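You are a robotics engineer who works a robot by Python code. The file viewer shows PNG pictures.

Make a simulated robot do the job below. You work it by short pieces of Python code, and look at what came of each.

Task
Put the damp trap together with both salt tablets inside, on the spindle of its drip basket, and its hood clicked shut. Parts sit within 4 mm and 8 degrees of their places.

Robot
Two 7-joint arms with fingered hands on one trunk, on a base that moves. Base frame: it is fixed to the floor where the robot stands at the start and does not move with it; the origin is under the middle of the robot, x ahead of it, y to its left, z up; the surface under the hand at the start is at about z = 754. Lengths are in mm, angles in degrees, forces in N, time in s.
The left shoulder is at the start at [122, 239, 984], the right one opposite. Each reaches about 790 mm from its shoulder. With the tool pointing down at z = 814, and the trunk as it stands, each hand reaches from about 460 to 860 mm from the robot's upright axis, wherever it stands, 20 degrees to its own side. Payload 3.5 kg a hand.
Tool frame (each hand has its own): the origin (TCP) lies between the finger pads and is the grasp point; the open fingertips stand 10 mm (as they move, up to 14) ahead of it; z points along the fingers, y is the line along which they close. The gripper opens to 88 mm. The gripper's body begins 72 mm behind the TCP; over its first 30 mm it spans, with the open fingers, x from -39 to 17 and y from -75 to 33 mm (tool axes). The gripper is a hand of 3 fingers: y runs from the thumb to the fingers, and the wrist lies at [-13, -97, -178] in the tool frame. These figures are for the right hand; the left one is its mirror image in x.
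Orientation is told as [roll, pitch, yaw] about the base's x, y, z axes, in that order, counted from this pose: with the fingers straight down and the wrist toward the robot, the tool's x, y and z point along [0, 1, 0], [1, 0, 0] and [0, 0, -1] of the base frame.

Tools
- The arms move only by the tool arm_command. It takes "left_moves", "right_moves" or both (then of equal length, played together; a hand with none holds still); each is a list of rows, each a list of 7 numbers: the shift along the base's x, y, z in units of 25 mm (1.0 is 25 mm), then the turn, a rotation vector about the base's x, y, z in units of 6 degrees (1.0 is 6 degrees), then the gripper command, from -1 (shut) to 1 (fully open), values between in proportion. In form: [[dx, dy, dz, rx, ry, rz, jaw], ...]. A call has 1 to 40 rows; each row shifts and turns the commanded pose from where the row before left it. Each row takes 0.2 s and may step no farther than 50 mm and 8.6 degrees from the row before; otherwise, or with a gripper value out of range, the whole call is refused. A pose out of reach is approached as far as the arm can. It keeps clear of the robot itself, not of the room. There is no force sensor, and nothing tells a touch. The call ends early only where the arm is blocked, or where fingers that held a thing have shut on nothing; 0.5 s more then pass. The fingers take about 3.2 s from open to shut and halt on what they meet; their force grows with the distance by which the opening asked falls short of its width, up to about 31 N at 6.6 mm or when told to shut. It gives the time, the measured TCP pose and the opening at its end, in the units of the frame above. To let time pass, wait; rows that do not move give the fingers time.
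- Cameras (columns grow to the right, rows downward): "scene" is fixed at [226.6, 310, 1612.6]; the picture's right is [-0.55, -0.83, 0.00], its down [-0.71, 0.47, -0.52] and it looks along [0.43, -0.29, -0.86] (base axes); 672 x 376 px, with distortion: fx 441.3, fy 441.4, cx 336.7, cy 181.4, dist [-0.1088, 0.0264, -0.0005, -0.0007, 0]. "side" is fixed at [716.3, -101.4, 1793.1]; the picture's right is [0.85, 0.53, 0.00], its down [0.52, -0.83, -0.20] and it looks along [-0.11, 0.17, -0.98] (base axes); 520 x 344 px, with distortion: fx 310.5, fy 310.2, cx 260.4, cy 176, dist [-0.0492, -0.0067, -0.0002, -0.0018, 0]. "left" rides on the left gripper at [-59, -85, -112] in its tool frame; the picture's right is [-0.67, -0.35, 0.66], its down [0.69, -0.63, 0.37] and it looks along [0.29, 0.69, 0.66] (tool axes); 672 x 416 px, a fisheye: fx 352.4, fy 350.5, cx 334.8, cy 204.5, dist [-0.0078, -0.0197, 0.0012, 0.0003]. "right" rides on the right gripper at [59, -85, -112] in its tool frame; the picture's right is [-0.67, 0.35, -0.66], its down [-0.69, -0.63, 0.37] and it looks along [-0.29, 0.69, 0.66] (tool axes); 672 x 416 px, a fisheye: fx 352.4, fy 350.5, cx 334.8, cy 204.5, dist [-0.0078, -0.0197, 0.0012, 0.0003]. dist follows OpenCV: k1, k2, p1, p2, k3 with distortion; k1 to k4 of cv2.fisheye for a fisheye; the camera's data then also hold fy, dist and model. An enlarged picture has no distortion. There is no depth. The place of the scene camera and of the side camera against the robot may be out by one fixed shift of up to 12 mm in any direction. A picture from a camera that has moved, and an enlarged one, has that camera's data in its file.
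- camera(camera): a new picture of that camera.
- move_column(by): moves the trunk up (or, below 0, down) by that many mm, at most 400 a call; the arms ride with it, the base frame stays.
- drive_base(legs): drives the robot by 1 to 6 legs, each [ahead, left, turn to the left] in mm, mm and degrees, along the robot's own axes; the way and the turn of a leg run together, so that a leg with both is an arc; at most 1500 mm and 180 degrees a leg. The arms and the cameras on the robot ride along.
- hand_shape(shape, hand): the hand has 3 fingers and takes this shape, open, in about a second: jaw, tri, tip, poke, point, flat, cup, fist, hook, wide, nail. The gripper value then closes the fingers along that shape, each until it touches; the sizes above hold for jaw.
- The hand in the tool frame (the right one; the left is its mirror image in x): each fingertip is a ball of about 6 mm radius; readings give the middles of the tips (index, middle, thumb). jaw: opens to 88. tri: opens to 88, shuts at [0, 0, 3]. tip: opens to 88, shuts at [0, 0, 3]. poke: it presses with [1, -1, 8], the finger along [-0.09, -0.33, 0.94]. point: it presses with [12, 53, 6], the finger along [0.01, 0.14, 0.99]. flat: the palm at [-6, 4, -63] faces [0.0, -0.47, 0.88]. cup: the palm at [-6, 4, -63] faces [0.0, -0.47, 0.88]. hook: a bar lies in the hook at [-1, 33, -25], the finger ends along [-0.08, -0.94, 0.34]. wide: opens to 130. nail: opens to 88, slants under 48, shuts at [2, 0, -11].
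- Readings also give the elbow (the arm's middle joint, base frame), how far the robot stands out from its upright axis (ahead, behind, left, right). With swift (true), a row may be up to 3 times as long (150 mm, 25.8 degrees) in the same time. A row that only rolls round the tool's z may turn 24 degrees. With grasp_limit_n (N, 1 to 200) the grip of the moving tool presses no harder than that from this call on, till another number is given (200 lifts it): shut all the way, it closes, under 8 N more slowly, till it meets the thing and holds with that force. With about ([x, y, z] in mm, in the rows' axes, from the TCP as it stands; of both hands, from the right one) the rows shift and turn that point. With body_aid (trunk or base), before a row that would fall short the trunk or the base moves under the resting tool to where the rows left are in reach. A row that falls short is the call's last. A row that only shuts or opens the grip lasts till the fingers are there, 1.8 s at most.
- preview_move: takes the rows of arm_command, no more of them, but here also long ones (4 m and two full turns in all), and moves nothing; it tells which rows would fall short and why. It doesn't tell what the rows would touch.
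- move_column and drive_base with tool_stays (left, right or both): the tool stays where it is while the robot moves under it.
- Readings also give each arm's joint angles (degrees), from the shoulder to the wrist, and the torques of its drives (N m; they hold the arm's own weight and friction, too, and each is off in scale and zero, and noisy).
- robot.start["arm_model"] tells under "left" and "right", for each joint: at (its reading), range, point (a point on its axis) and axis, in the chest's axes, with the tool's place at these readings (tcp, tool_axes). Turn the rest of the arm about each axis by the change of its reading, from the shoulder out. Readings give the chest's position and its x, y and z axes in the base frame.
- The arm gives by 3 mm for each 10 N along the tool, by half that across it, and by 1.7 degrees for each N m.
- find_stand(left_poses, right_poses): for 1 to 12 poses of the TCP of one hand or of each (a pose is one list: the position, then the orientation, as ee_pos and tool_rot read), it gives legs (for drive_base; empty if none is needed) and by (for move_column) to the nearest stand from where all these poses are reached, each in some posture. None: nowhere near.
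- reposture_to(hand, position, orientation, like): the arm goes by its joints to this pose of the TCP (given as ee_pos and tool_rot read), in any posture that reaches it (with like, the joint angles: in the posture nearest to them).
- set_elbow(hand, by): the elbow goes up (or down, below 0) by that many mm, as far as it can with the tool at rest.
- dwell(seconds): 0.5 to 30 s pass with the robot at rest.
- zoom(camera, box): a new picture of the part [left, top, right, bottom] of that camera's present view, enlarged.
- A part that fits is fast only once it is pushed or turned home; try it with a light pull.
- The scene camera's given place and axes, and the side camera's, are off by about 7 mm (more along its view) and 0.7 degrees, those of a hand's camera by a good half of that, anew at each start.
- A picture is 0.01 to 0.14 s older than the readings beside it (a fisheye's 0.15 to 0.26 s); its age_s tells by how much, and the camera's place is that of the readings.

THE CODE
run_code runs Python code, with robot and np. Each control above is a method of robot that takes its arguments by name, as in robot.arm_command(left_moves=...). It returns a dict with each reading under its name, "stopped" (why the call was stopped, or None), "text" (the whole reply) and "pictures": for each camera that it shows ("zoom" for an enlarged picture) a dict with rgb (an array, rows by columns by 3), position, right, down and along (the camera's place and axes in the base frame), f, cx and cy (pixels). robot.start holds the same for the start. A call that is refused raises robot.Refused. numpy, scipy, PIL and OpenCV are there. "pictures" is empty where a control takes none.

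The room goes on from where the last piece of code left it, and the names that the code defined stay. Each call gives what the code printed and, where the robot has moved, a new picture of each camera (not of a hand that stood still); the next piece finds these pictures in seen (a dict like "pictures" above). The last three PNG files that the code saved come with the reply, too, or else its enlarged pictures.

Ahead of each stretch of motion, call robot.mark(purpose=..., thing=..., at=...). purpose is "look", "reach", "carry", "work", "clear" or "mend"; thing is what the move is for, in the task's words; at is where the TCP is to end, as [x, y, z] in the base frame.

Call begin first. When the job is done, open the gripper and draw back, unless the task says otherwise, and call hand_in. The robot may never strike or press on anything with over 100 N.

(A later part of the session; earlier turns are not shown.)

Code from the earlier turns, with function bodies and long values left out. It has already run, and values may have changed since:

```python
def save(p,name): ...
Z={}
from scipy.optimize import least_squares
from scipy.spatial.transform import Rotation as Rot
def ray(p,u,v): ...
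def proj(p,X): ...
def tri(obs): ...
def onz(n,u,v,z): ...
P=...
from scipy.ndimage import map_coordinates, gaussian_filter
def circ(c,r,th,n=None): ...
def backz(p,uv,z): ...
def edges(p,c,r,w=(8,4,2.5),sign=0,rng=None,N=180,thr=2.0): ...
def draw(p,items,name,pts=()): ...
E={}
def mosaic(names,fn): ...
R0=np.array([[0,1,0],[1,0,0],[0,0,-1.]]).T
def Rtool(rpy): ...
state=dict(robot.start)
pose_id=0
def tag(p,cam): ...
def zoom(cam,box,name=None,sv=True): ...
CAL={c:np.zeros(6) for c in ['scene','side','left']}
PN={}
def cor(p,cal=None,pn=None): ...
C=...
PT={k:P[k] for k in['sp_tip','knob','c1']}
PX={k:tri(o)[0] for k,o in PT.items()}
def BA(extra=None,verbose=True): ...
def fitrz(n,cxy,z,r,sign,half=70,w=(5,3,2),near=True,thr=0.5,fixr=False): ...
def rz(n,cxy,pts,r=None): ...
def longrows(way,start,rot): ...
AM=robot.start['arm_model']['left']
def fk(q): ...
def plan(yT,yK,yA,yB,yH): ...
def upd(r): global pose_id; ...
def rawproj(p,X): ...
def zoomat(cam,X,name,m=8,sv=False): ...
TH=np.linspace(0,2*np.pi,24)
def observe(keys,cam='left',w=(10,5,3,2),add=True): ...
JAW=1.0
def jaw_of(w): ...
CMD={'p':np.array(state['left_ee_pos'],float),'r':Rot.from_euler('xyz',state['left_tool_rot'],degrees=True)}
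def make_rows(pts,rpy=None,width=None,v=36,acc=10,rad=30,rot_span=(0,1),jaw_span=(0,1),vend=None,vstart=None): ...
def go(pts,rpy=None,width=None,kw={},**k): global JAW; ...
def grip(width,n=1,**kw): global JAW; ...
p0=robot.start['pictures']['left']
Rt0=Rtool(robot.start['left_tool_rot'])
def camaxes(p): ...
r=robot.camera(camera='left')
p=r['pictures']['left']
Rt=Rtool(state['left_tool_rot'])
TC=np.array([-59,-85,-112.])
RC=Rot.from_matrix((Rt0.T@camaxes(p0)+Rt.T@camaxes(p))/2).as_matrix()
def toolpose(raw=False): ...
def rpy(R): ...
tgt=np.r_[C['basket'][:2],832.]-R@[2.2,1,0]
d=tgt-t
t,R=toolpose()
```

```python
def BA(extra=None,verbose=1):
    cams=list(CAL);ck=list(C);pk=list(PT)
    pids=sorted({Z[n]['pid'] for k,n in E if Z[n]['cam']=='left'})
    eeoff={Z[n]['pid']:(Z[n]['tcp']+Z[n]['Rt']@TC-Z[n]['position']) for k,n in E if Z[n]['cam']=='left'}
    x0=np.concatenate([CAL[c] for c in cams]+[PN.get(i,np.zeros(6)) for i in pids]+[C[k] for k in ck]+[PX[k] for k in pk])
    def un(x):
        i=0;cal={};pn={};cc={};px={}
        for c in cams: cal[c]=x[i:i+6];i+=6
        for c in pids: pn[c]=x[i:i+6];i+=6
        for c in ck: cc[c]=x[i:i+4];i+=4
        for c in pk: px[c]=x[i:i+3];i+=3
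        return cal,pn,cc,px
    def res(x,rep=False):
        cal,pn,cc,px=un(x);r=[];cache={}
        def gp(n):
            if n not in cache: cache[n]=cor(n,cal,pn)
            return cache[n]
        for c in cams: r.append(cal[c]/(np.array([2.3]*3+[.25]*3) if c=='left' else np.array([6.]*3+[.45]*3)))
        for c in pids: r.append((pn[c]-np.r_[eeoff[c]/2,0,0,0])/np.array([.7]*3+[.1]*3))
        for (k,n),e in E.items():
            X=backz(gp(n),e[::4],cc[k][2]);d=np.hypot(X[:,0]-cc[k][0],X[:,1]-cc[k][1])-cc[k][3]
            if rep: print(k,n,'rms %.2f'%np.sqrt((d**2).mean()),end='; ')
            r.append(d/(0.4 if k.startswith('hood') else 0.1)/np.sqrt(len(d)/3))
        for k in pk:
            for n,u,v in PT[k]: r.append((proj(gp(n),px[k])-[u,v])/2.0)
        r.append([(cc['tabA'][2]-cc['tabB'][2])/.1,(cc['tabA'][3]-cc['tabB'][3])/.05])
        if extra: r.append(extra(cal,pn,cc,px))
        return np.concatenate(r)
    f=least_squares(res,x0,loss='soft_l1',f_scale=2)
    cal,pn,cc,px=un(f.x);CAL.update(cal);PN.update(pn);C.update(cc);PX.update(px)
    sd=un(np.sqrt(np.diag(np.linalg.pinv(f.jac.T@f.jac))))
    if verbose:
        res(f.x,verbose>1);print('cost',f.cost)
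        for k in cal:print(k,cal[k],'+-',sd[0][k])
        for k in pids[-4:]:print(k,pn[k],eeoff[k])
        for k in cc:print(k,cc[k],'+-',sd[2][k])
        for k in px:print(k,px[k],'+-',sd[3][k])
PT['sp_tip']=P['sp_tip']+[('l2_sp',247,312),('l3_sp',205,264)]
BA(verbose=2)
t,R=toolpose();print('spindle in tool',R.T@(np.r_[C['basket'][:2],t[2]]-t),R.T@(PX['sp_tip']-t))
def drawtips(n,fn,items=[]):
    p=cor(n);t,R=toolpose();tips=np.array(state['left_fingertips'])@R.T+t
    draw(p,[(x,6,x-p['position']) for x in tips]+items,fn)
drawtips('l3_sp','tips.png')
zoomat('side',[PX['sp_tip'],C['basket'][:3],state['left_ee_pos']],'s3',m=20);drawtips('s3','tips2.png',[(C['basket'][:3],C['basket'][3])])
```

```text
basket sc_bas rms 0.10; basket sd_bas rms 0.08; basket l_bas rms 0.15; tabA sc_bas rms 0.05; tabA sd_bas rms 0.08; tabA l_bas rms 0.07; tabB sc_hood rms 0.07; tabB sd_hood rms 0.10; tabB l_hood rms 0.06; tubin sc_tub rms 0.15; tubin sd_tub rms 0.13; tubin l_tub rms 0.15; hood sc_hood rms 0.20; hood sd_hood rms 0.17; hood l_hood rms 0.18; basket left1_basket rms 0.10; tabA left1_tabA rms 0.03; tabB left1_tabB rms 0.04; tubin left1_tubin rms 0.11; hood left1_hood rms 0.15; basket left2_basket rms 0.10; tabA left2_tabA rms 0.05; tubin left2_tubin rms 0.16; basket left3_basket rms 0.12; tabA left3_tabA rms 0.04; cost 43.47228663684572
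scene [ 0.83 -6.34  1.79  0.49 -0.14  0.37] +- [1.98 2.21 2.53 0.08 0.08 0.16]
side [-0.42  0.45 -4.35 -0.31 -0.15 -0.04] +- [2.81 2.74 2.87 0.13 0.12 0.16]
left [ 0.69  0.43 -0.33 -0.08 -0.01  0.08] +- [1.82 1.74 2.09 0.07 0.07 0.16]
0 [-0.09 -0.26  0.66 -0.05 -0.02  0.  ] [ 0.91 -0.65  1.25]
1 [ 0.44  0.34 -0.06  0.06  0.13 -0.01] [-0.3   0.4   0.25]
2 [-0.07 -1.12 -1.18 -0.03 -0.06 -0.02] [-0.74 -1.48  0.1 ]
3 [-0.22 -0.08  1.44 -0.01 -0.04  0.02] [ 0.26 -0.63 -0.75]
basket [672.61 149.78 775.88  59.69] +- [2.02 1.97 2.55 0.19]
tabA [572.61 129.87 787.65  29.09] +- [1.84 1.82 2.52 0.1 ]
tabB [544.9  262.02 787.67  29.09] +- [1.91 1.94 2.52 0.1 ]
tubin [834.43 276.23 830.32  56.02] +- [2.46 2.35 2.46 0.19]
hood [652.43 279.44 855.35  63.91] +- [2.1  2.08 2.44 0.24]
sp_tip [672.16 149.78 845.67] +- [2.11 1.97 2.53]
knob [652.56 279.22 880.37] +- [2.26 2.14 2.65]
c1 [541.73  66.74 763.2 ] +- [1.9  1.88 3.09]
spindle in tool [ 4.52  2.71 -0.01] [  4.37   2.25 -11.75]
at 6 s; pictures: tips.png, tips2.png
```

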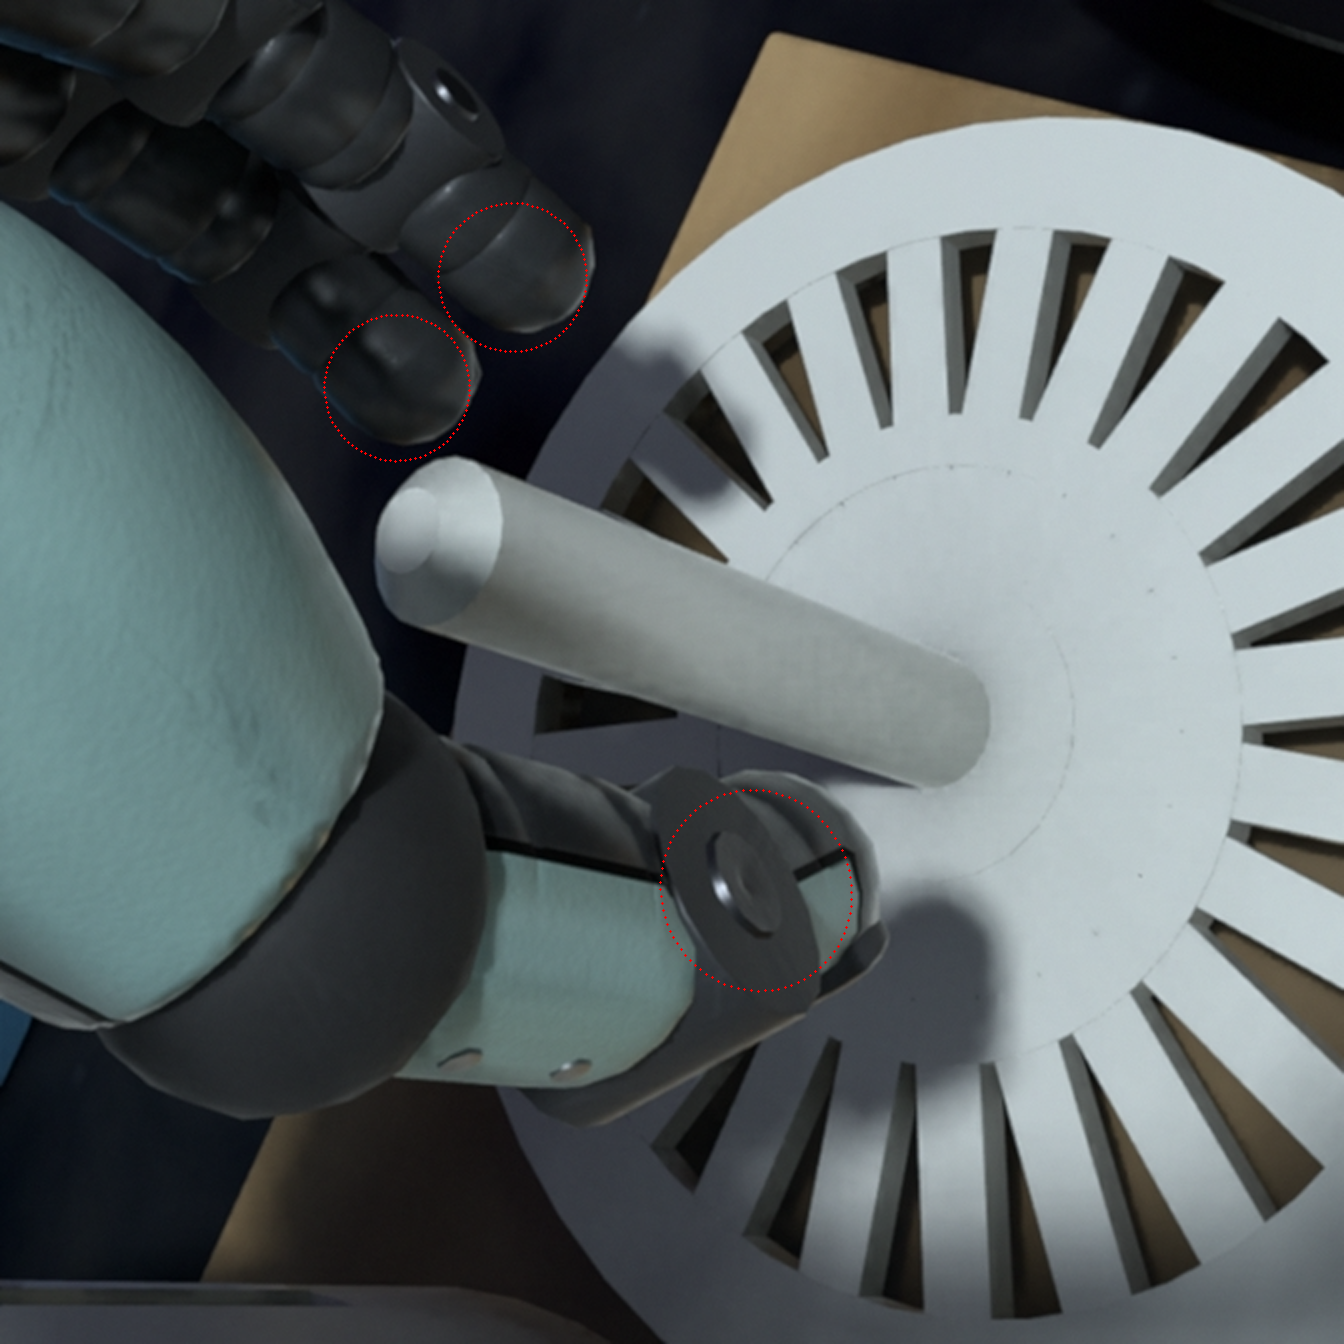

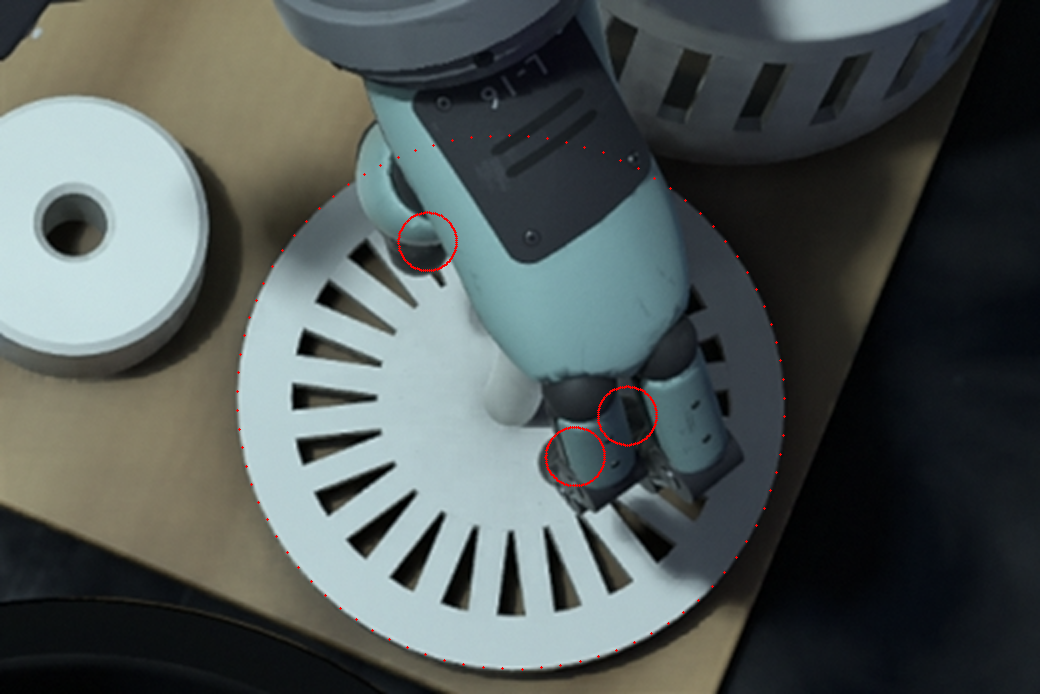

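```python
TIPOBS=[('l3_sp',np.array(state['left_fingertips']),np.array([(520,260),(403,372),(775,872)])/2-.5,2.5),('s3',np.array(state['left_fingertips'])[[0,2]],np.array([(567,462),(418,248)])/2-.5,2.5)]
def extra(cal,pn,cc,px):
    r=[]
    for n,tp,uv,s in TIPOBS:
        pid=Z[n]['pid'];pl=[q for q in Z.values() if q['cam']=='left' and q['pid']==pid][0]
        R=Rot.from_rotvec(np.radians(pn[pid][3:])).as_matrix()@camaxes(pl)@RC.T;t=pl['position']+pn[pid][:3]-R@TC
        r.append(((proj(cor(n,cal,pn),tp@R.T+t)-uv)/s).ravel())
    return np.concatenate(r)
BA(extra)
t,R=toolpose();s=R.T@(np.r_[C['basket'][:2],t[2]]-t);print('spindle in tool',s,R.T@(PX['sp_tip']-t))
d=R@(s-[2.2,1,0])+[0,0,-5];print(d)
if np.linalg.norm(d)<9:
    go([CMD['p']+d],width=24,acc=3)
    grip(0,grasp_limit_n=18)
    observe(['basket'],w=(18,8,4,2),add=False)
    zoomat('left',[PX['sp_tip'],C['basket'][:3],state['left_ee_pos']],'l5_sp',m=60,sv=True)
```

```text
cost 45.02387494118358
scene [ 0.87 -4.58  1.74  0.49 -0.14  0.39] +- [1.38 1.54 1.75 0.08 0.08 0.13]
side [ 0.31  1.83 -4.11 -0.31 -0.16 -0.03] +- [2.3  2.28 2.11 0.13 0.12 0.13]
left [ 2.52  0.62  0.45 -0.07 -0.01  0.08] +- [0.44 0.48 0.66 0.07 0.07 0.13]
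0 [ 0.   -0.26  0.72 -0.06 -0.03  0.01] [ 0.91 -0.65  1.25]
1 [ 0.69  0.36 -0.01  0.05  0.11 -0.01] [-0.3   0.4   0.25]
2 [-0.22 -1.14 -1.34 -0.03 -0.06 -0.02] [-0.74 -1.48  0.1 ]
3 [-0.35 -0.11  1.22 -0.01 -0.04  0.02] [ 0.26 -0.63 -0.75]
basket [673.4  151.51 774.62  59.77] +- [0.76 0.55 1.16 0.15]
tabA [573.25 131.55 786.4   29.13] +- [0.68 0.53 1.13 0.08]
tabB [545.47 263.89 786.43  29.13] +- [0.67 0.55 1.14 0.08]
tubin [835.42 278.18 829.16  56.1 ] +- [1.05 0.76 1.08 0.15]
hood [653.15 281.36 854.22  64.  ] +- [0.78 0.57 1.08 0.2 ]
sp_tip [672.95 151.5  844.53] +- [0.98 0.58 1.27]
knob [653.27 281.14 879.27] +- [1.15 0.75 1.54]
c1 [542.34  68.33 761.92] +- [0.98 0.91 2.09]
spindle in tool [ 6.49  2.98 -0.01] [  6.32   2.53 -10.82]
[ 3.33  3.36 -5.  ]
t 7.5 stopped None pos [672.7, 149.9, 827.9] rot [0.0, 0.2, -19.8] w 26.4
 tips [[-4.7, 15.7, 2.4], [8.7, 18.1, 3.5], [0.7, -15.8, 2.3]] q [-43.1, 145.6, 60.6, 114.6, 84.9, -45.6, 77.1] tq [8.3, 0.03, 4.01, -3.97, -0.08, 0.17, 0.13] chest [196.6, -0.4, 996.0]
 rows 3 err [-1.59 -0.81  2.64]
t 9.2 stopped None pos [673.2, 149.9, 828.0] rot [-0.1, 0.2, -19.8] w 4.4
 tips [[-5.1, 4.8, 3.1], [10.3, 7.3, 2.8], [0.2, -9.7, 2.5]] q [-43.1, 145.6, 60.6, 114.4, 85.0, -45.6, 77.0] tq [8.53, -0.76, 4.13, -3.76, -0.07, 0.12, 0.13] chest [196.6, -0.4, 995.9]
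basket seen at [673.3  153.11 774.62] 59.68 149 diff [-0.1  1.6] -0.09
at 9 s; pictures: scene, left, side, obs.png, l5_sp.png
```

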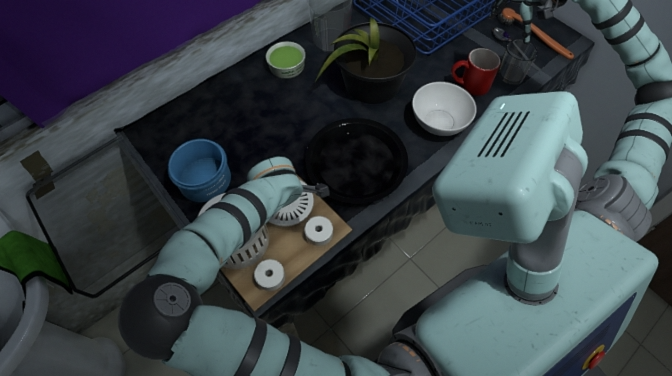

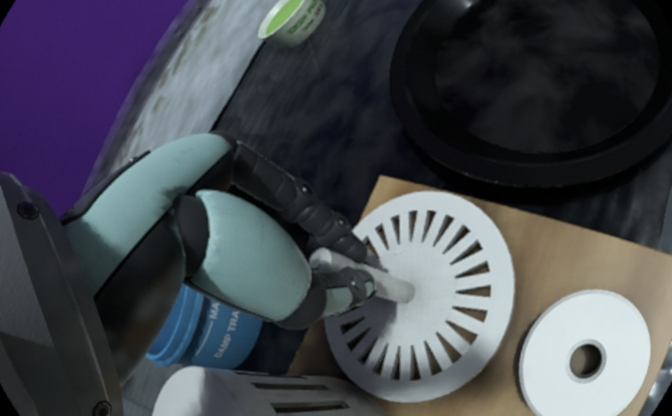

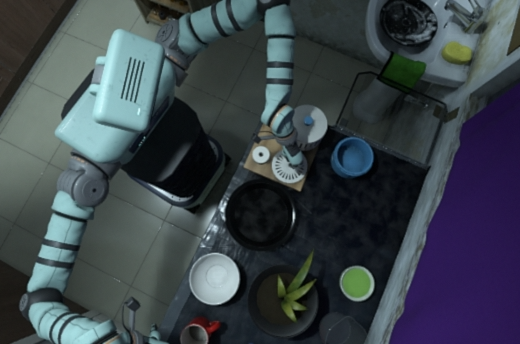

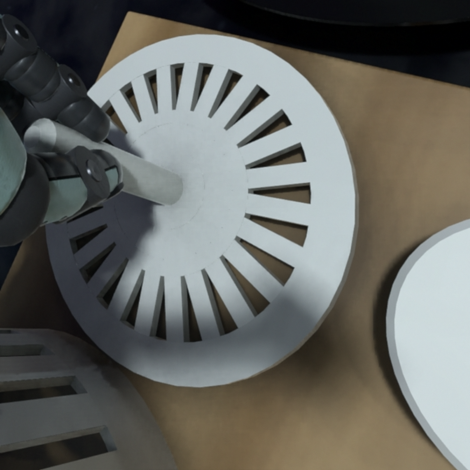

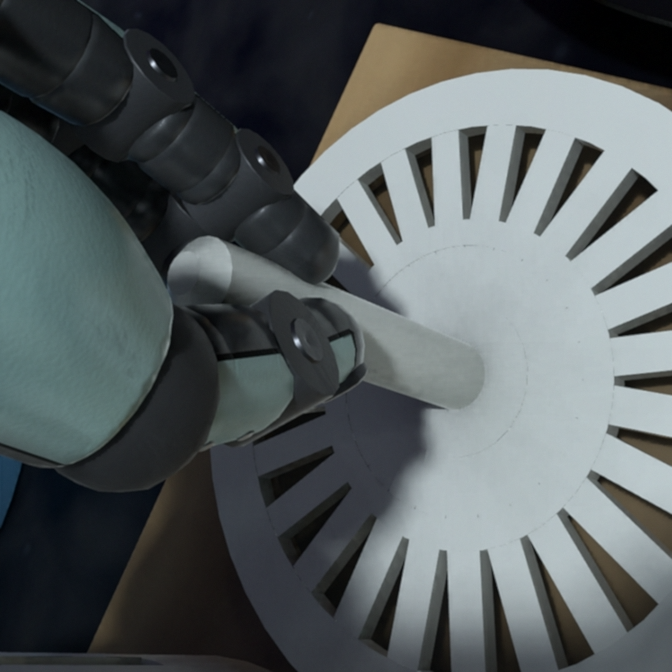

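```python
robot.mark(purpose='carry',thing='drip basket',at=[834,275,888])
go([[681,148,905],[780,178,925],[835.5,275.5,920]],v=26,acc=6,rad=[45,50])
t,R=toolpose();print(t,rpy(R))
def look_tub(z1=900,r=75,cams=('left','side','scene')):
    X=np.vstack([circ([*C['tubin'][:2],z],r,TH) for z in (800,z1)])
    for c in cams: zoomat(c,X,f'{c}{pose_id}',m=2,sv=True)
look_tub(875,68)
```

```text
NOT MOVED left hand would fall short: row 8, 9, 15 (row 8: joint 2 at its end (1 is at the shoulder); short by 7.0 mm and 0.0 degrees; another posture of the arm reaches the last pose; with body_aid the robot looks for a place from which the rows are in reach)
left fingertips at the last pose, as now bent (base frame): [[837.0, 268.0, 918.0], [844.0, 282.0, 918.0], [824.0, 278.0, 919.0]]
[673.17 150.14 826.72] [ -0.08   0.27 -19.92]
at 9 s; pictures: scene, side, left5.png, side5.png, scene5.png
```

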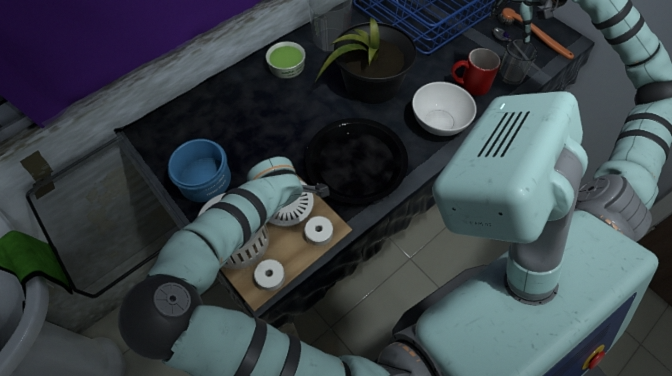

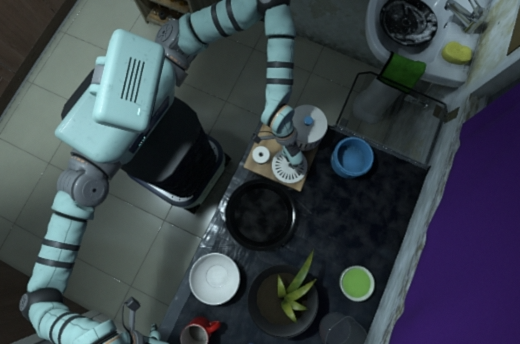

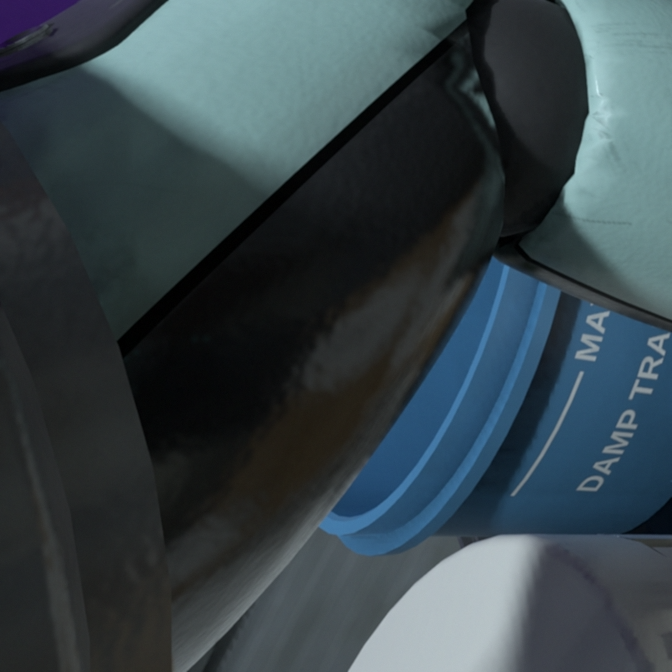

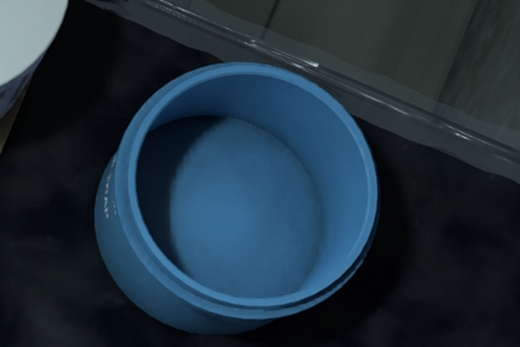

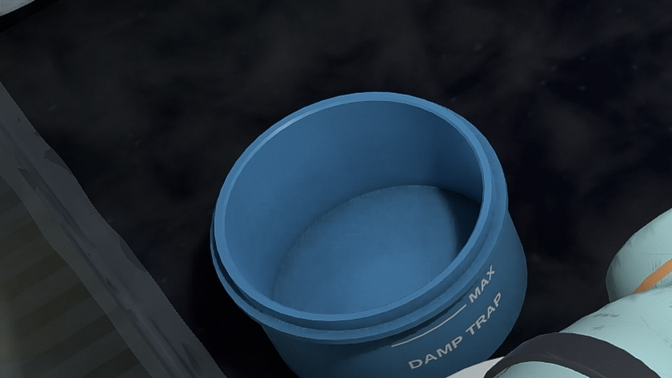

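```python
for yaw in (0,-10,-20,-30,-40,-50):
  for v in (26,18):
    rows=make_rows([[681,148,905],[780,178,925],[835.5,275.5,920]],[0,0,yaw],v=v,acc=6,rad=[45,50],rot_span=(.15,1))[0]
    print(yaw,v,len(rows),robot.preview_move(left_moves=rows)['text'].split('\n')[0][:130])
RNG=np.array(AM['range'])
def chest(): return np.array(state['chest position']),np.array(state['chest axes']).T
def fkw(q,ch=None):
    c,A=ch or chest();t,R,pts,ax=fk(q);return c+A@t,A@R,pts@A.T+c,ax@A.T
def ik(pos,rot,q0,ez,ch=None):
    Rg=Rtool(rot)
    def r(q):
        t,R,pts,_=fkw(q,ch);return np.r_[t-pos,Rot.from_matrix(R@Rg.T).as_rotvec()*200,(pts[3,2]-ez)*.1]
    f=least_squares(r,np.clip(q0,RNG[:,0]+.1,RNG[:,1]-.1),bounds=(RNG[:,0],RNG[:,1]));return f.x,np.linalg.norm(f.fun[:6]),fkw(f.x,ch)[2][3]
q0=np.array(state['left_joint angles']);print(fkw(q0)[0],fkw(q0)[2][3],state['left_elbow'])
for pos,rot in (([673,150,828],[0,0,-20]),([835,276,920],[0,0,-20]),([835,276,920],[0,0,-40]),([835,276,845],[0,0,-40]),([835,276,1020],[0,0,-40])):
    q=q0.copy();print(pos,rot)
    for ez in (1160,1120,1080,1040,1000,960):
        q,e,el=ik(np.array(pos),rot,q,ez);print('  ',q.round(),round(e,1),el.round())
```

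```text
0 26 15 left hand would fall short: row 8, 9 (row 8: joint 2 at its end (1 is at the shoulder); short by 18.0 mm and 2.0 degrees; another 
0 18 19 left hand would fall short: row 10, 11, 12, 17 (row 10: joint 2 at its end (1 is at the shoulder); short by 16.0 mm and 2.0 degree
-10 26 15 left hand would fall short: row 8, 9 (row 8: joint 2 at its end (1 is at the shoulder); short by 13.0 mm and 1.0 degrees; another 
-10 18 19 left hand would fall short: row 10, 11, 12 (row 10: joint 2 at its end (1 is at the shoulder); short by 11.0 mm and 0.0 degrees; a
-20 26 15 left hand would fall short: row 8, 9, 15 (row 8: joint 2 at its end (1 is at the shoulder); short by 7.0 mm and 0.0 degrees; anoth
-20 18 19 left hand would fall short: row 10, 11, 12, 17 (row 10: joint 2 at its end (1 is at the shoulder); short by 7.0 mm and 0.0 degrees
-30 26 15 left hand would fall short: row 8, 9, 13 (row 8: joint 2 at its end (1 is at the shoulder); short by 7.0 mm and 0.0 degrees; anoth
-30 18 19 left hand would fall short: row 11, 12, 15, 17 (row 11: joint 2 at its end (1 is at the shoulder); short by 18.0 mm and 1.0 degree
-40 26 15 left hand would fall short: row 8, 9, 10, 12, 14 (row 8: joint 2 at its end (1 is at the shoulder); short by 5.0 mm and 1.0 degree
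-40 18 19 left hand would fall short: row 11, 12, 13, 15, 16, 17 (row 11: joint 2 at its end (1 is at the shoulder); short by 15.0 mm and 2.
-50 26 15 left hand would fall short: row 8, 9, 10, 12, 14 (row 8: joint 2 at its end (1 is at the shoulder); short by 5.0 mm and 1.0 degree
-50 18 19 left hand would fall short: row 11, 12, 13, 14, 15, 16, 17 (row 11: joint 2 at its end (1 is at the shoulder); short by 15.0 mm an
[670.6  151.79 829.59] [ 430.94  406.87 1129.64] [430.3, 408.4, 1130.7]
[673, 150, 828] [0, 0, -20]
   [-41. 147.  57. 114.  85. -43.  77.] 0.4 [ 432.  400. 1136.]
   [-47. 145.  65. 114.  85. -48.  76.] 0.0 [ 434.  410. 1120.]
   [-63. 143.  84. 113.  84. -58.  75.] 0.0 [ 437.  429. 1080.]
   [-66. 143.  87. 113.  84. -60.  75.] 0.1 [ 437.  431. 1073.]
   [-66. 143.  87. 113.  84. -60.  75.] 0.1 [ 437.  431. 1073.]
   [-66. 143.  87. 113.  84. -60.  75.] 0.2 [ 437.  431. 1073.]
[835, 276, 920] [0, 0, -20]
   [-62. 147.  87.  66. 122. -58.  19.] 17.5 [ 451.  410. 1084.]
   [-63. 147.  88.  66. 121. -58.  19.] 17.4 [ 451.  411. 1081.]
   [-64. 147.  90.  66. 120. -59.  20.] 17.4 [ 452.  412. 1079.]
   [-65. 147.  92.  66. 119. -60.  20.] 17.4 [ 452.  412. 1077.]
   [-66. 147.  93.  66. 119. -60.  20.] 17.5 [ 452.  413. 1074.]
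   [-66. 147.  94.  66. 118. -61.  20.] 17.5 [ 452.  413. 1073.]
[835, 276, 920] [0, 0, -40]
   [-63. 147.  88.  61. 140. -60. -11.] 26.9 [ 452.  412. 1078.]
   [-64. 147.  89.  61. 139. -61. -11.] 26.9 [ 452.  412. 1077.]
   [-65. 147.  90.  61. 139. -61. -11.] 26.9 [ 452.  413. 1075.]
   [-65. 147.  91.  61. 138. -61. -10.] 26.9 [ 452.  413. 1074.]
   [-66. 147.  92.  61. 137. -62. -10.] 26.9 [ 452.  413. 1072.]
   [-66. 147.  92.  61. 137. -62. -10.] 26.9 [ 452.  413. 1072.]
[835, 276, 845] [0, 0, -40]
   [-66. 147.  78.  65. 142. -46. -19.] 29.9 [ 452.  416. 1066.]
   [-66. 147.  78.  65. 142. -46. -19.] 29.9 [ 452.  416. 1066.]
   [-66. 147.  78.  65. 142. -46. -19.] 29.9 [ 452.  416. 1066.]
   [-66. 147.  78.  65. 142. -46. -19.] 29.9 [ 452.  416. 1066.]
   [-66. 147.  78.  65. 142. -46. -19.] 29.9 [ 452.  416. 1066.]
   [-66. 147.  78.  65. 142. -46. -19.] 29.9 [ 452.  416. 1066.]
[835, 276, 1020] [0, 0, -40]
   [-54. 147.  89.  56. 143. -72.  -6.] 37.7 [ 445.  403. 1110.]
   [-54. 147.  90.  56. 143. -72.  -5.] 37.6 [ 445.  404. 1109.]
   [-55. 147.  91.  56. 142. -72.  -5.] 37.7 [ 445.  404. 1108.]
   [-55. 147.  92.  56. 142. -73.  -5.] 37.7 [ 446.  404. 1107.]
   [-56. 147.  92.  56. 141. -73.  -5.] 37.7 [ 446.  404. 1106.]
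   [-56. 147.  93.  56. 141. -73.  -5.] 37.7 [ 446.  405. 1105.]
at 9 s; pictures: scene, side
```

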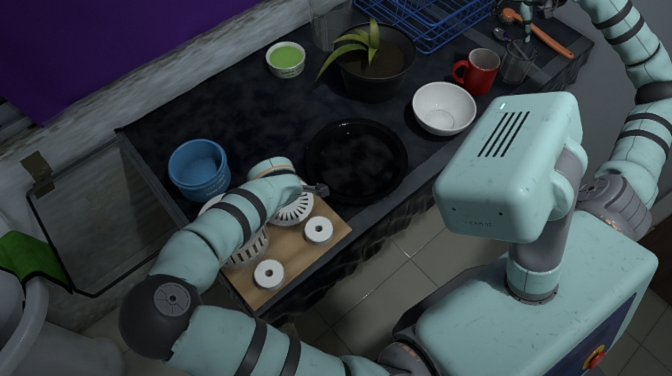

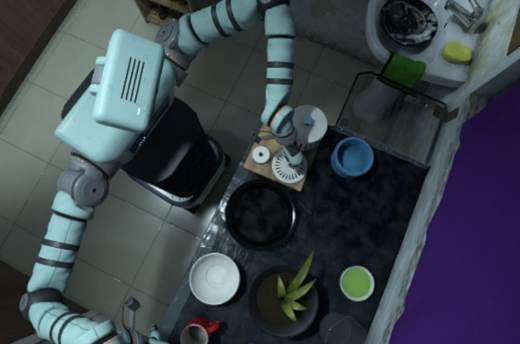

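```python
c0,A0=chest();b0=np.array([*state['robot x, y, heading'][:2],0.])
def chest_at(bx,by,th):
    Rz=Rot.from_euler('z',th,degrees=True).as_matrix();return np.array([bx,by,0])+Rz@(c0-b0),Rz@A0
# sample the wrist workspace of this branch: margin = how far the wrist lies inside
def wrist_margin(Wc):
    best=-99
    def r(q,m):
        return fk(np.r_[q,0,0,0])[2][5]-Wc
    lo,hi=-5,25;q=np.array([-30,135,60,100.])
    for _ in range(5):
        m=(lo+hi)/2;L=np.array([-66+m,95,-147+m,25+m]);U=np.array([100,147-m,147-m,144-m])
        f=least_squares(r,np.clip(q,L+.1,U-.1),bounds=(L,U),args=(m,),max_nfev=25)
        if np.linalg.norm(f.fun)<.5: lo=m
        else: hi=m
    return lo
keys={'tubLo':[835,277,845,-20],'tubHi':[835,277,1025,-20],'A':[573,131,775,-75],'Ahi':[573,131,850,-75],'B':[545,264,775,-78],'Bhi':[545,264,880,-78],'H':[653,281,865,-35],'Hhi':[653,281,1000,-35]}
import time;t0=time.time()
for b in [(180,0,0),(170,0,-5),(150,0,-10),(120,0,-15),(150,-40,-10),(130,-40,-15),(100,-40,-22)]:
    c,A=chest_at(*b);out={}
    for k,(x,y,z,yw) in keys.items():
        Wc=A.T@(np.array([x,y,z])+Rtool([0,0,yw])@[13,-97,-178]-c);out[k]=round(wrist_margin(Wc))
    print(b,out,round(time.time()-t0))
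print('wall',onz('sc_rob',418,80,0),onz('sc_rob',475,125,0),'leg',onz('sc_rob',402,88,0),onz('sc_rob',132,330,0))
```

```text
(180, 0, 0) {'tubLo': 4, 'tubHi': 2, 'A': 10, 'Ahi': 9, 'B': 4, 'Bhi': 12, 'H': 5, 'Hhi': 22} 1
(170, 0, -5) {'tubLo': 12, 'tubHi': 11, 'A': -5, 'Ahi': 6, 'B': 10, 'Bhi': -5, 'H': 18, 'Hhi': 24} 2
(150, 0, -10) {'tubLo': 2, 'tubHi': -5, 'A': 0, 'Ahi': 0, 'B': -5, 'Bhi': -5, 'H': 8, 'Hhi': 22} 2
(120, 0, -15) {'tubLo': -1, 'tubHi': -5, 'A': 11, 'Ahi': 9, 'B': 2, 'Bhi': -5, 'H': -5, 'Hhi': -4} 3
(150, -40, -10) {'tubLo': -4, 'tubHi': -5, 'A': -5, 'Ahi': -5, 'B': 8, 'Bhi': -5, 'H': -5, 'Hhi': 16} 4
(130, -40, -15) {'tubLo': -4, 'tubHi': -5, 'A': 10, 'Ahi': 10, 'B': 2, 'Bhi': 0, 'H': -5, 'Hhi': -5} 5
(100, -40, -22) {'tubLo': -5, 'tubHi': -5, 'A': -5, 'Ahi': -5, 'B': 2, 'Bhi': -4, 'H': -5, 'Hhi': -5} 5
wall [ 666.24 -885.86    0.  ] [ 448.4  -913.27    0.  ] leg [ 672.86 -820.65    0.  ] [525.06 283.12   0.  ]
at 9 s; pictures: none, as the robot has not moved
```

```python
from scipy.spatial import cKDTree
rs=np.random.default_rng(0);N=1500000
Q=rs.uniform([-66,100,0,25],[60,147,130,144],(N,4))
X=np.tile(np.array(AM['point'][5]),(N,1))
for i in (3,2,1,0):
    a=np.array(AM['axis'][i]);pp=np.array(AM['point'][i]);an=np.radians(Q[:,i]-AM['at'][i])[:,None];V=X-pp
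    X=pp+V*np.cos(an)+np.cross(a,V)*np.sin(an)+a*(V@a)[:,None]*(1-np.cos(an))
MG=np.min(np.stack([Q[:,0]+66,147-Q[:,1],144-Q[:,3],(Q[:,3]-25)/2],1),1);KD=cKDTree(X)
def wm(Wc):
    i=KD.query_ball_point(Wc,7);return MG[i].max() if i else -9
res_=[]
for bx in range(80,221,20):
  for by in (-90,-60,-30,0,30):
    for th in (0,-5,-10,-15,-20):
        c,A=chest_at(bx,by,th)
        out=[round(wm(A.T@(np.array([x,y,z])+Rtool([0,0,yw])@[13,-97,-178]-c))) for x,y,z,yw in keys.values()]
        res_.append((min(out),bx,by,th,out))
res_.sort(reverse=True);print(list(keys))
for r_ in res_[:25]:print(r_)
print()
for r_ in [r_ for r_ in res_ if r_[3]==0][:8]:print(r_)
print([r_ for r_ in res_ if r_[1:4]==(120,0,0)])
```

```text
['tubLo', 'tubHi', 'A', 'Ahi', 'B', 'Bhi', 'H', 'Hhi']
(6, 200, 30, 0, [6, 6, 6, 7, 6, 6, 14, 25])
(4, 180, 0, 0, [6, 4, 9, 10, 12, 7, 20, 31])
(3, 160, -30, 0, [4, 3, 15, 15, 17, 20, 26, 35])
(2, 180, 30, 0, [4, 2, 7, 11, 10, 11, 18, 29])
(1, 160, 0, 0, [2, 1, 11, 15, 16, 16, 25, 33])
(1, 140, 30, -5, [1, 4, 11, 15, 15, 15, 22, 33])
(-9, 220, 30, 0, [8, 9, 3, 3, 2, -9, 10, 22])
(-9, 220, 30, -5, [17, 16, -9, -9, -9, -9, -9, 19])
(-9, 220, 30, -10, [27, 26, -9, -9, -9, -9, -9, -9])
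(-9, 220, 30, -15, [34, 35, -9, -9, -9, -9, -9, -9])
(-9, 220, 30, -20, [24, 38, -9, -9, -9, -9, -9, -9])
(-9, 220, 0, 0, [11, 12, 3, 3, 5, -9, 12, 24])
(-9, 220, 0, -5, [20, 20, -9, -9, -9, -9, -9, -9])
(-9, 220, 0, -10, [31, 29, -9, -9, -9, -9, -9, -9])
(-9, 220, 0, -15, [36, 37, -9, -9, -9, -9, -9, -9])
(-9, 220, 0, -20, [-9, 37, -9, -9, -9, -9, -9, -9])
(-9, 220, -30, 0, [13, 13, 3, 3, -9, -9, 12, 26])
(-9, 220, -30, -5, [23, 23, -9, -9, -9, -9, -9, -9])
(-9, 220, -30, -10, [34, 31, -9, -9, -9, -9, -9, -9])
(-9, 220, -30, -15, [38, 35, -9, -9, -9, -9, -9, -9])
(-9, 220, -30, -20, [-9, -9, -9, -9, -9, -9, -9, -9])
(-9, 220, -60, 0, [15, 16, 4, 3, -9, -9, -9, 29])
(-9, 220, -60, -5, [21, 24, 0, -9, -9, -9, -9, -9])
(-9, 220, -60, -10, [40, 31, -9, -9, -9, -9, -9, -9])
(-9, 220, -60, -15, [25, 33, -9, -9, -9, -9, -9, -9])

(6, 200, 30, 0, [6, 6, 6, 7, 6, 6, 14, 25])
(4, 180, 0, 0, [6, 4, 9, 10, 12, 7, 20, 31])
(3, 160, -30, 0, [4, 3, 15, 15, 17, 20, 26, 35])
(2, 180, 30, 0, [4, 2, 7, 11, 10, 11, 18, 29])
(1, 160, 0, 0, [2, 1, 11, 15, 16, 16, 25, 33])
(-9, 220, 30, 0, [8, 9, 3, 3, 2, -9, 10, 22])
(-9, 220, 0, 0, [11, 12, 3, 3, 5, -9, 12, 24])
(-9, 220, -30, 0, [13, 13, 3, 3, -9, -9, 12, 26])
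[(-9, 120, 0, 0, [-9, -9, 7, 11, 24, 25, 25, 27])]
at 9 s; pictures: none, as the robot has not moved
```

```python
def equiv(b,w):
    Rz=Rot.from_euler('z',-b[2],degrees=True).as_matrix();p=Rz@(np.array(w[:3],float)-[b[0],b[1],0])+b0
    return [*p,0,0,w[3]-b[2]]
def plan2(yT,yA,yB,yH):
    return [[770,178,925,yT],[800,230,925,yT],[835,276,925,yT],[835,276,880,yT],[835,276,930,yT],[750,200,925,yT],[660,150,900,(yT+yA)/2],[572,130,850,yA],[572,130,775,yA],[572,130,850,yA],[660,150,900,(yT+yA)/2],[750,200,925,yT],[835,276,930,yT],[835,276,845,yT],[835,276,930,yT],[740,270,930,yT],[640,265,930,(yT+yB)/2],[545,262,900,yB],[545,262,775,yB],[545,262,900,yB],[640,265,930,(yT+yB)/2],[740,270,930,yT],[835,276,930,yT],[740,276,930,yH],[653,279,930,yH],[653,279,865,yH],[653,279,1000,yH],[740,276,1025,yT],[835,276,1025,yT],[835,276,910,yT]]
for b in [(170,0,0),(180,0,0),(190,0,0),(200,0,0),(180,-15,0),(175,-30,0),(190,-30,0),(160,0,-5),(170,0,-5),(150,0,-10)]:
  for ys in [(-20,-65,-75,-20),(-10,-75,-80,-20)]:
    w=[[690,148,905,0,0,-20]]+[equiv(b,x) for x in plan2(*ys)]
    try: print(b,ys,robot.preview_move(left_moves=[r[:6]+[-1.] for r in longrows(w,CMD['p'],[0,0,-20])])['text'].split('\n')[0][:150])
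    except robot.Refused as e: print(e)
```

```text
(170, 0, 0) (-20, -65, -75, -20) every row is in reach
(170, 0, 0) (-10, -75, -80, -20) every row is in reach
(180, 0, 0) (-20, -65, -75, -20) every row is in reach
(180, 0, 0) (-10, -75, -80, -20) every row is in reach
(190, 0, 0) (-20, -65, -75, -20) every row is in reach
(190, 0, 0) (-10, -75, -80, -20) every row is in reach
(200, 0, 0) (-20, -65, -75, -20) every row is in reach
(200, 0, 0) (-10, -75, -80, -20) every row is in reach
(180, -15, 0) (-20, -65, -75, -20) every row is in reach
(180, -15, 0) (-10, -75, -80, -20) every row is in reach
(175, -30, 0) (-20, -65, -75, -20) every row is in reach
(175, -30, 0) (-10, -75, -80, -20) every row is in reach
(190, -30, 0) (-20, -65, -75, -20) every row is in reach
(190, -30, 0) (-10, -75, -80, -20) every row is in reach
(160, 0, -5) (-20, -65, -75, -20) every row is in reach
(160, 0, -5) (-10, -75, -80, -20) every row is in reach
(170, 0, -5) (-20, -65, -75, -20) every row is in reach
(170, 0, -5) (-10, -75, -80, -20) every row is in reach
(150, 0, -10) (-20, -65, -75, -20) every row is in reach
(150, 0, -10) (-10, -75, -80, -20) every row is in reach
at 9 s; pictures: scene, side
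```

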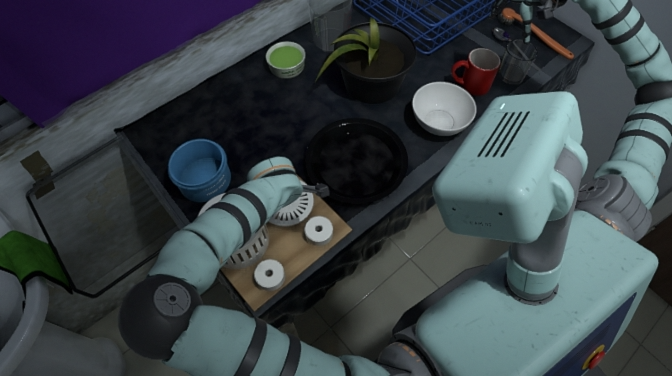

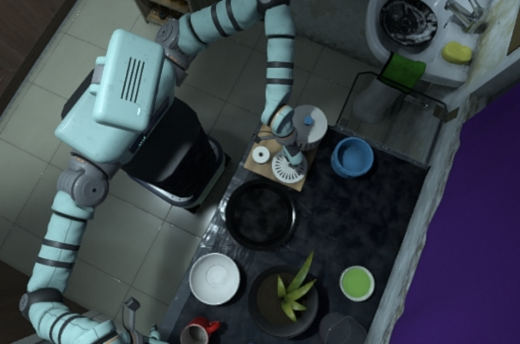

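```python
robot.mark(purpose='carry',thing='drip basket',at=[834,275,888])
go([CMD['p']+[1,0,40],[684,149,918]],v=24,acc=6,rad=30)
def fit3d(views,c0,r,n0=(0,0),fixr=True,pts=None):
    """circle of known radius from edge points in several views; returns centre, tilt"""
    def res(q):
        n=np.array([q[3],q[4],1.]);n/=np.linalg.norm(n);out=[]
        for p,e in views:
            d=p['along']+np.outer((e[:,0]-p['cx'])/p['f'],p['right'])+np.outer((e[:,1]-p['cy'])/p['f'],p['down'])
            X=p['position']+d*(((q[:3]-p['position'])@n)/(d@n))[:,None];out.append(np.linalg.norm(X-q[:3],axis=1)-r)
        for p,h,u,v in (pts or []): out.append(proj(p,q[:3]+h*n)-[u,v])
        return np.concatenate(out)
    f=least_squares(res,[*c0,*n0],loss='soft_l1',f_scale=.2);return f.x[:3],np.array([*f.x[3:],1.]),np.sqrt((f.fun**2).mean())
def edges3(p,c,r,n=(0,0,1),w=(20,10,5,3,2),sign=-1,thr=1.5,N=240,tilt=True):
    g=gaussian_filter(np.asarray(p['rgb'],float).mean(2),0.8);H,W=g.shape;th=np.linspace(0,2*np.pi,N,endpoint=False);c=np.array(c,float);n=np.array(n,float)
    for it,ww in enumerate(w):
        uv=proj(p,circ(c,r,th,n));t=proj(p,circ(c,r,th+0.01,n))-uv;t/=np.linalg.norm(t,axis=1)[:,None]
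        nn=np.stack([t[:,1],-t[:,0]],1);nn*=np.sign(((uv-proj(p,c))*nn).sum(1))[:,None]
        s=np.arange(-ww,ww+.01,0.2);pts=uv[:,None,:]+s[None,:,None]*nn[:,None,:]
        gr=np.gradient(map_coordinates(g,[pts[...,1],pts[...,0]],order=3,mode='nearest'),0.2,axis=1);sc=np.abs(gr) if sign==0 else gr*sign
        i=sc.argmax(1);e=pts[np.arange(N),i];e=e[(sc.max(1)>thr)&(i>0)&(i<len(s)-1)&(e[:,0]>2)&(e[:,0]<W-3)&(e[:,1]>2)&(e[:,1]<H-3)]
        d=p['along']+np.outer((e[:,0]-p['cx'])/p['f'],p['right'])+np.outer((e[:,1]-p['cy'])/p['f'],p['down']);n0=n.copy()
        def res(q):
            m=np.array([q[3],q[4],1.]);X=p['position']+d*(((q[:3]-p['position'])@m)/(d@m))[:,None]
            return np.r_[np.linalg.norm(X-q[:3],axis=1)-r]
        if tilt and it>0: f=least_squares(res,[*c,*n[:2]],loss='cauchy',f_scale=.25);n=np.r_[f.x[3:],1]
        else: f=least_squares(lambda q:res(np.r_[q,n[:2]]),c,loss='cauchy',f_scale=.5 if it==0 else .25)
        c=f.x[:3]
    return c,n,e[np.abs(f.fun)<.4]
def held(name,ctool,r,sign=-1,**k):
    t,R=toolpose();c=t+R@np.array(ctool,float);nm=f'held{pose_id}'
    zoomat('left',np.vstack([circ(c,r*1.15,TH),t]),nm);c,n,e=edges3(cor(nm),c,r,sign=sign,**k)
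    print(name,'centre',c,'in tool',R.T@(c-t),'tilt deg',np.degrees(n[:2]),len(e));draw(cor(nm),[(c,r,n)],'held.png',[e]);return c,n,R.T@(c-t)
hb=held('basket',[3.6,0,53],C['basket'][3])
```

```text
t 11.2 stopped None pos [682.2, 147.2, 920.1] rot [0.0, 0.2, -19.8] w 4.4
 tips [[-5.1, 4.0, 3.2], [10.3, 7.3, 2.8], [-0.5, -9.5, 0.8]] q [-33.4, 143.6, 64.9, 108.6, 108.4, -55.6, 63.4] tq [8.66, 0.69, 4.17, -4.47, -0.08, 0.22, 0.14] chest [196.6, -0.4, 995.9]
 rows 8 err [-1.8 -1.8  2.1]
basket centre [680.57 152.56 867.86] in tool [ 3.42 -3.07 51.75] tilt deg [ 3.89 -0.75] 194
at 11 s; pictures: scene, left, side, held.png
```

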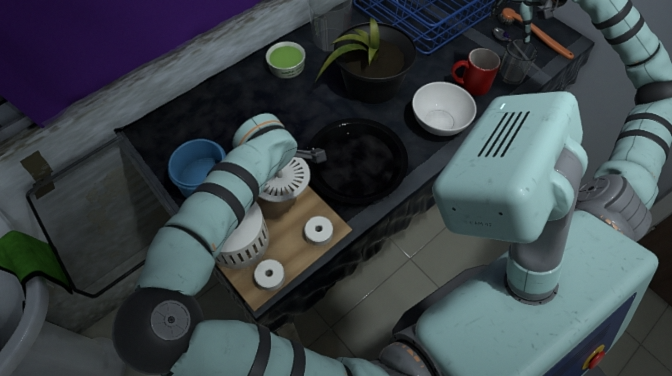

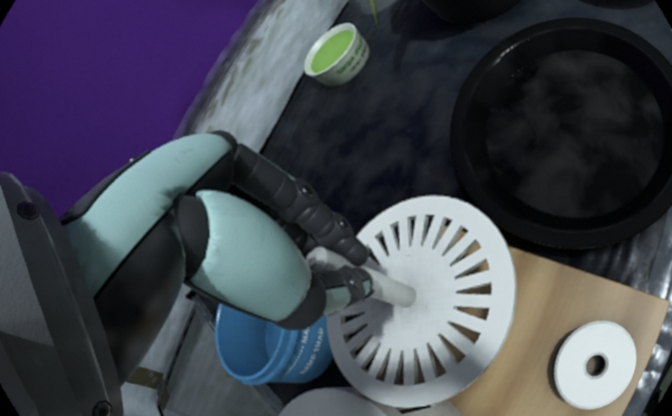

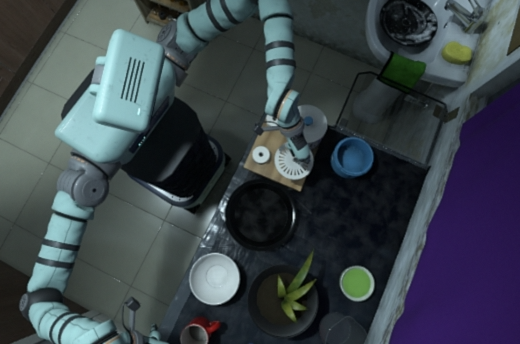

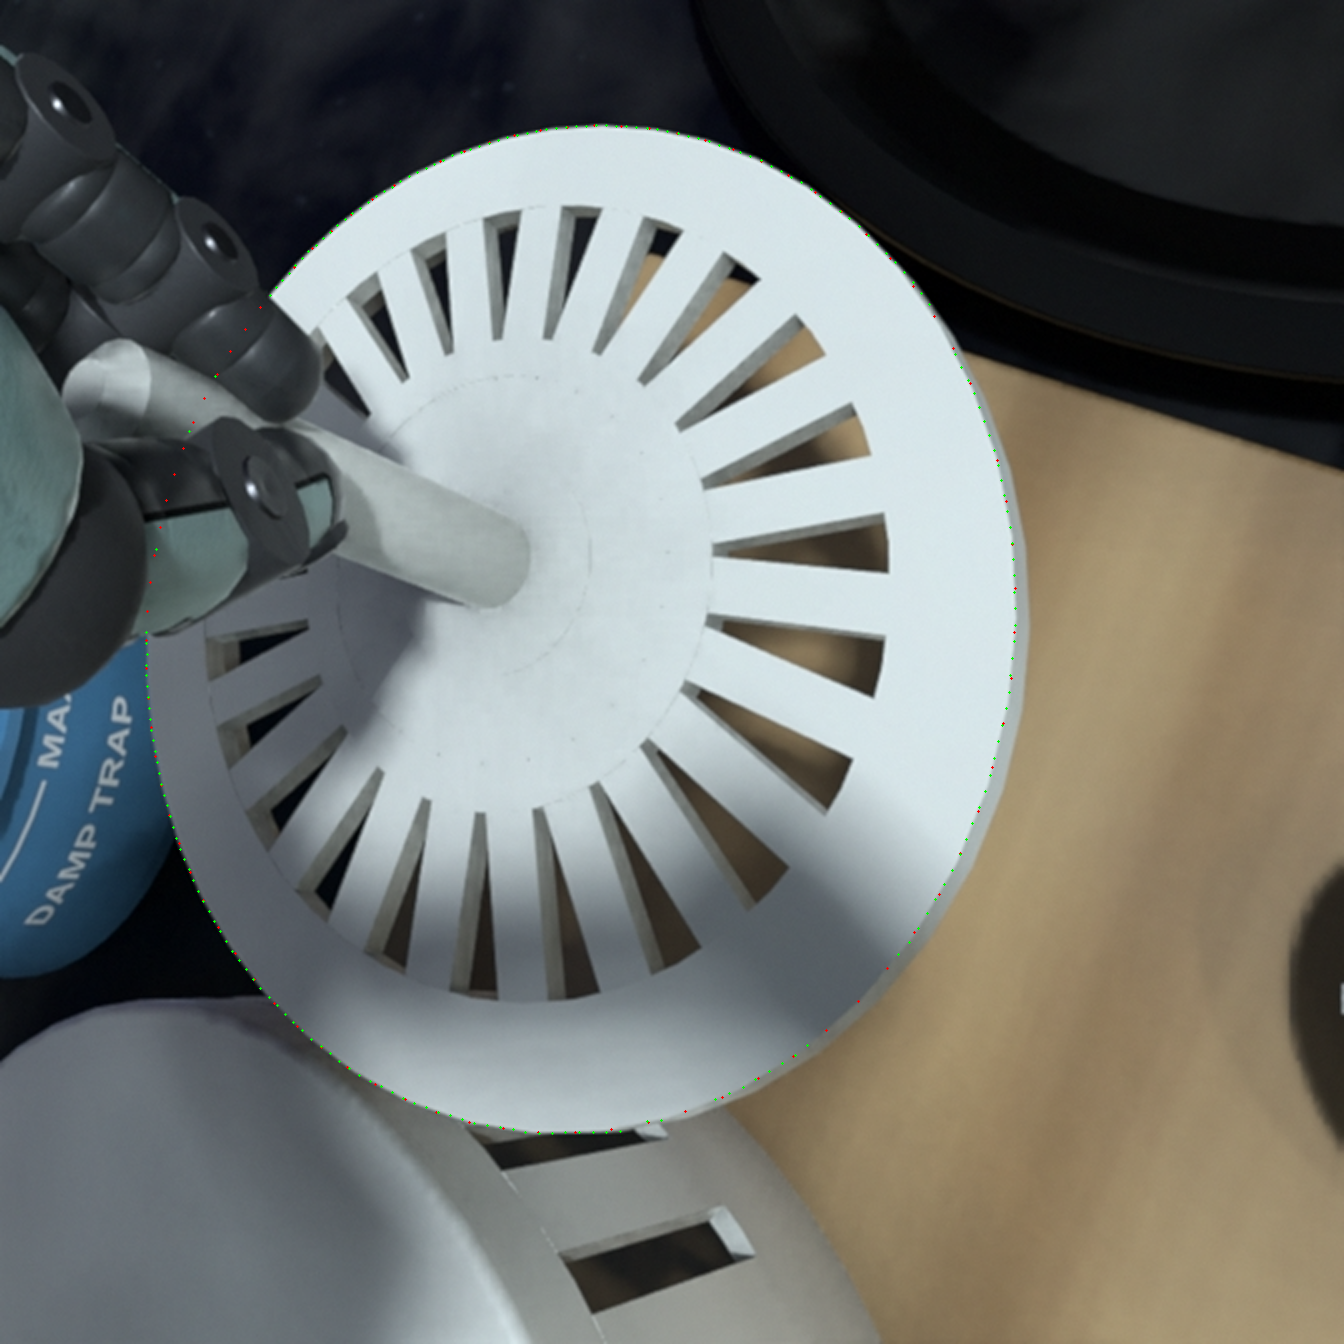

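```python
before=np.array(state['left_ee_pos'])
r=upd(robot.drive_base(legs=[[70,0,0]]));print(state['robot x, y, heading'])
CMD['p']=CMD['p']+[70,0,0]
hb=held('basket',hb[2],C['basket'][3],n=hb[1])
observe(['tabA','tubin'],w=(18,8,4,2),add=False)
```

```text
t 12.8 stopped None pos [749.5, 147.4, 919.1] rot [0.0, 0.2, -19.9] w 4.4
 tips [[-5.1, 4.0, 3.2], [10.3, 7.3, 2.8], [0.3, -9.0, 2.1]] q [-33.3, 143.5, 64.9, 108.8, 108.3, -55.6, 63.5] tq [8.02, 1.02, 4.24, -5.07, -0.07, 0.24, 0.08] chest [264.8, -2.4, 997.1]
[188.1, -3.3, -0.2]
basket centre [749.18 151.7  869.3 ] in tool [ 3.96 -2.34 51.72] tilt deg [ 2.55 -0.84] 203
tabA seen at [570.61 132.53 786.4 ] 29.35 106 diff [-2.64  0.98] 0.22
tubin seen at [835.99 281.19 829.16] 57.03 94 diff [0.57 3.  ] 0.93
at 13 s; pictures: scene, right, left, side, held.png, obs.png
```

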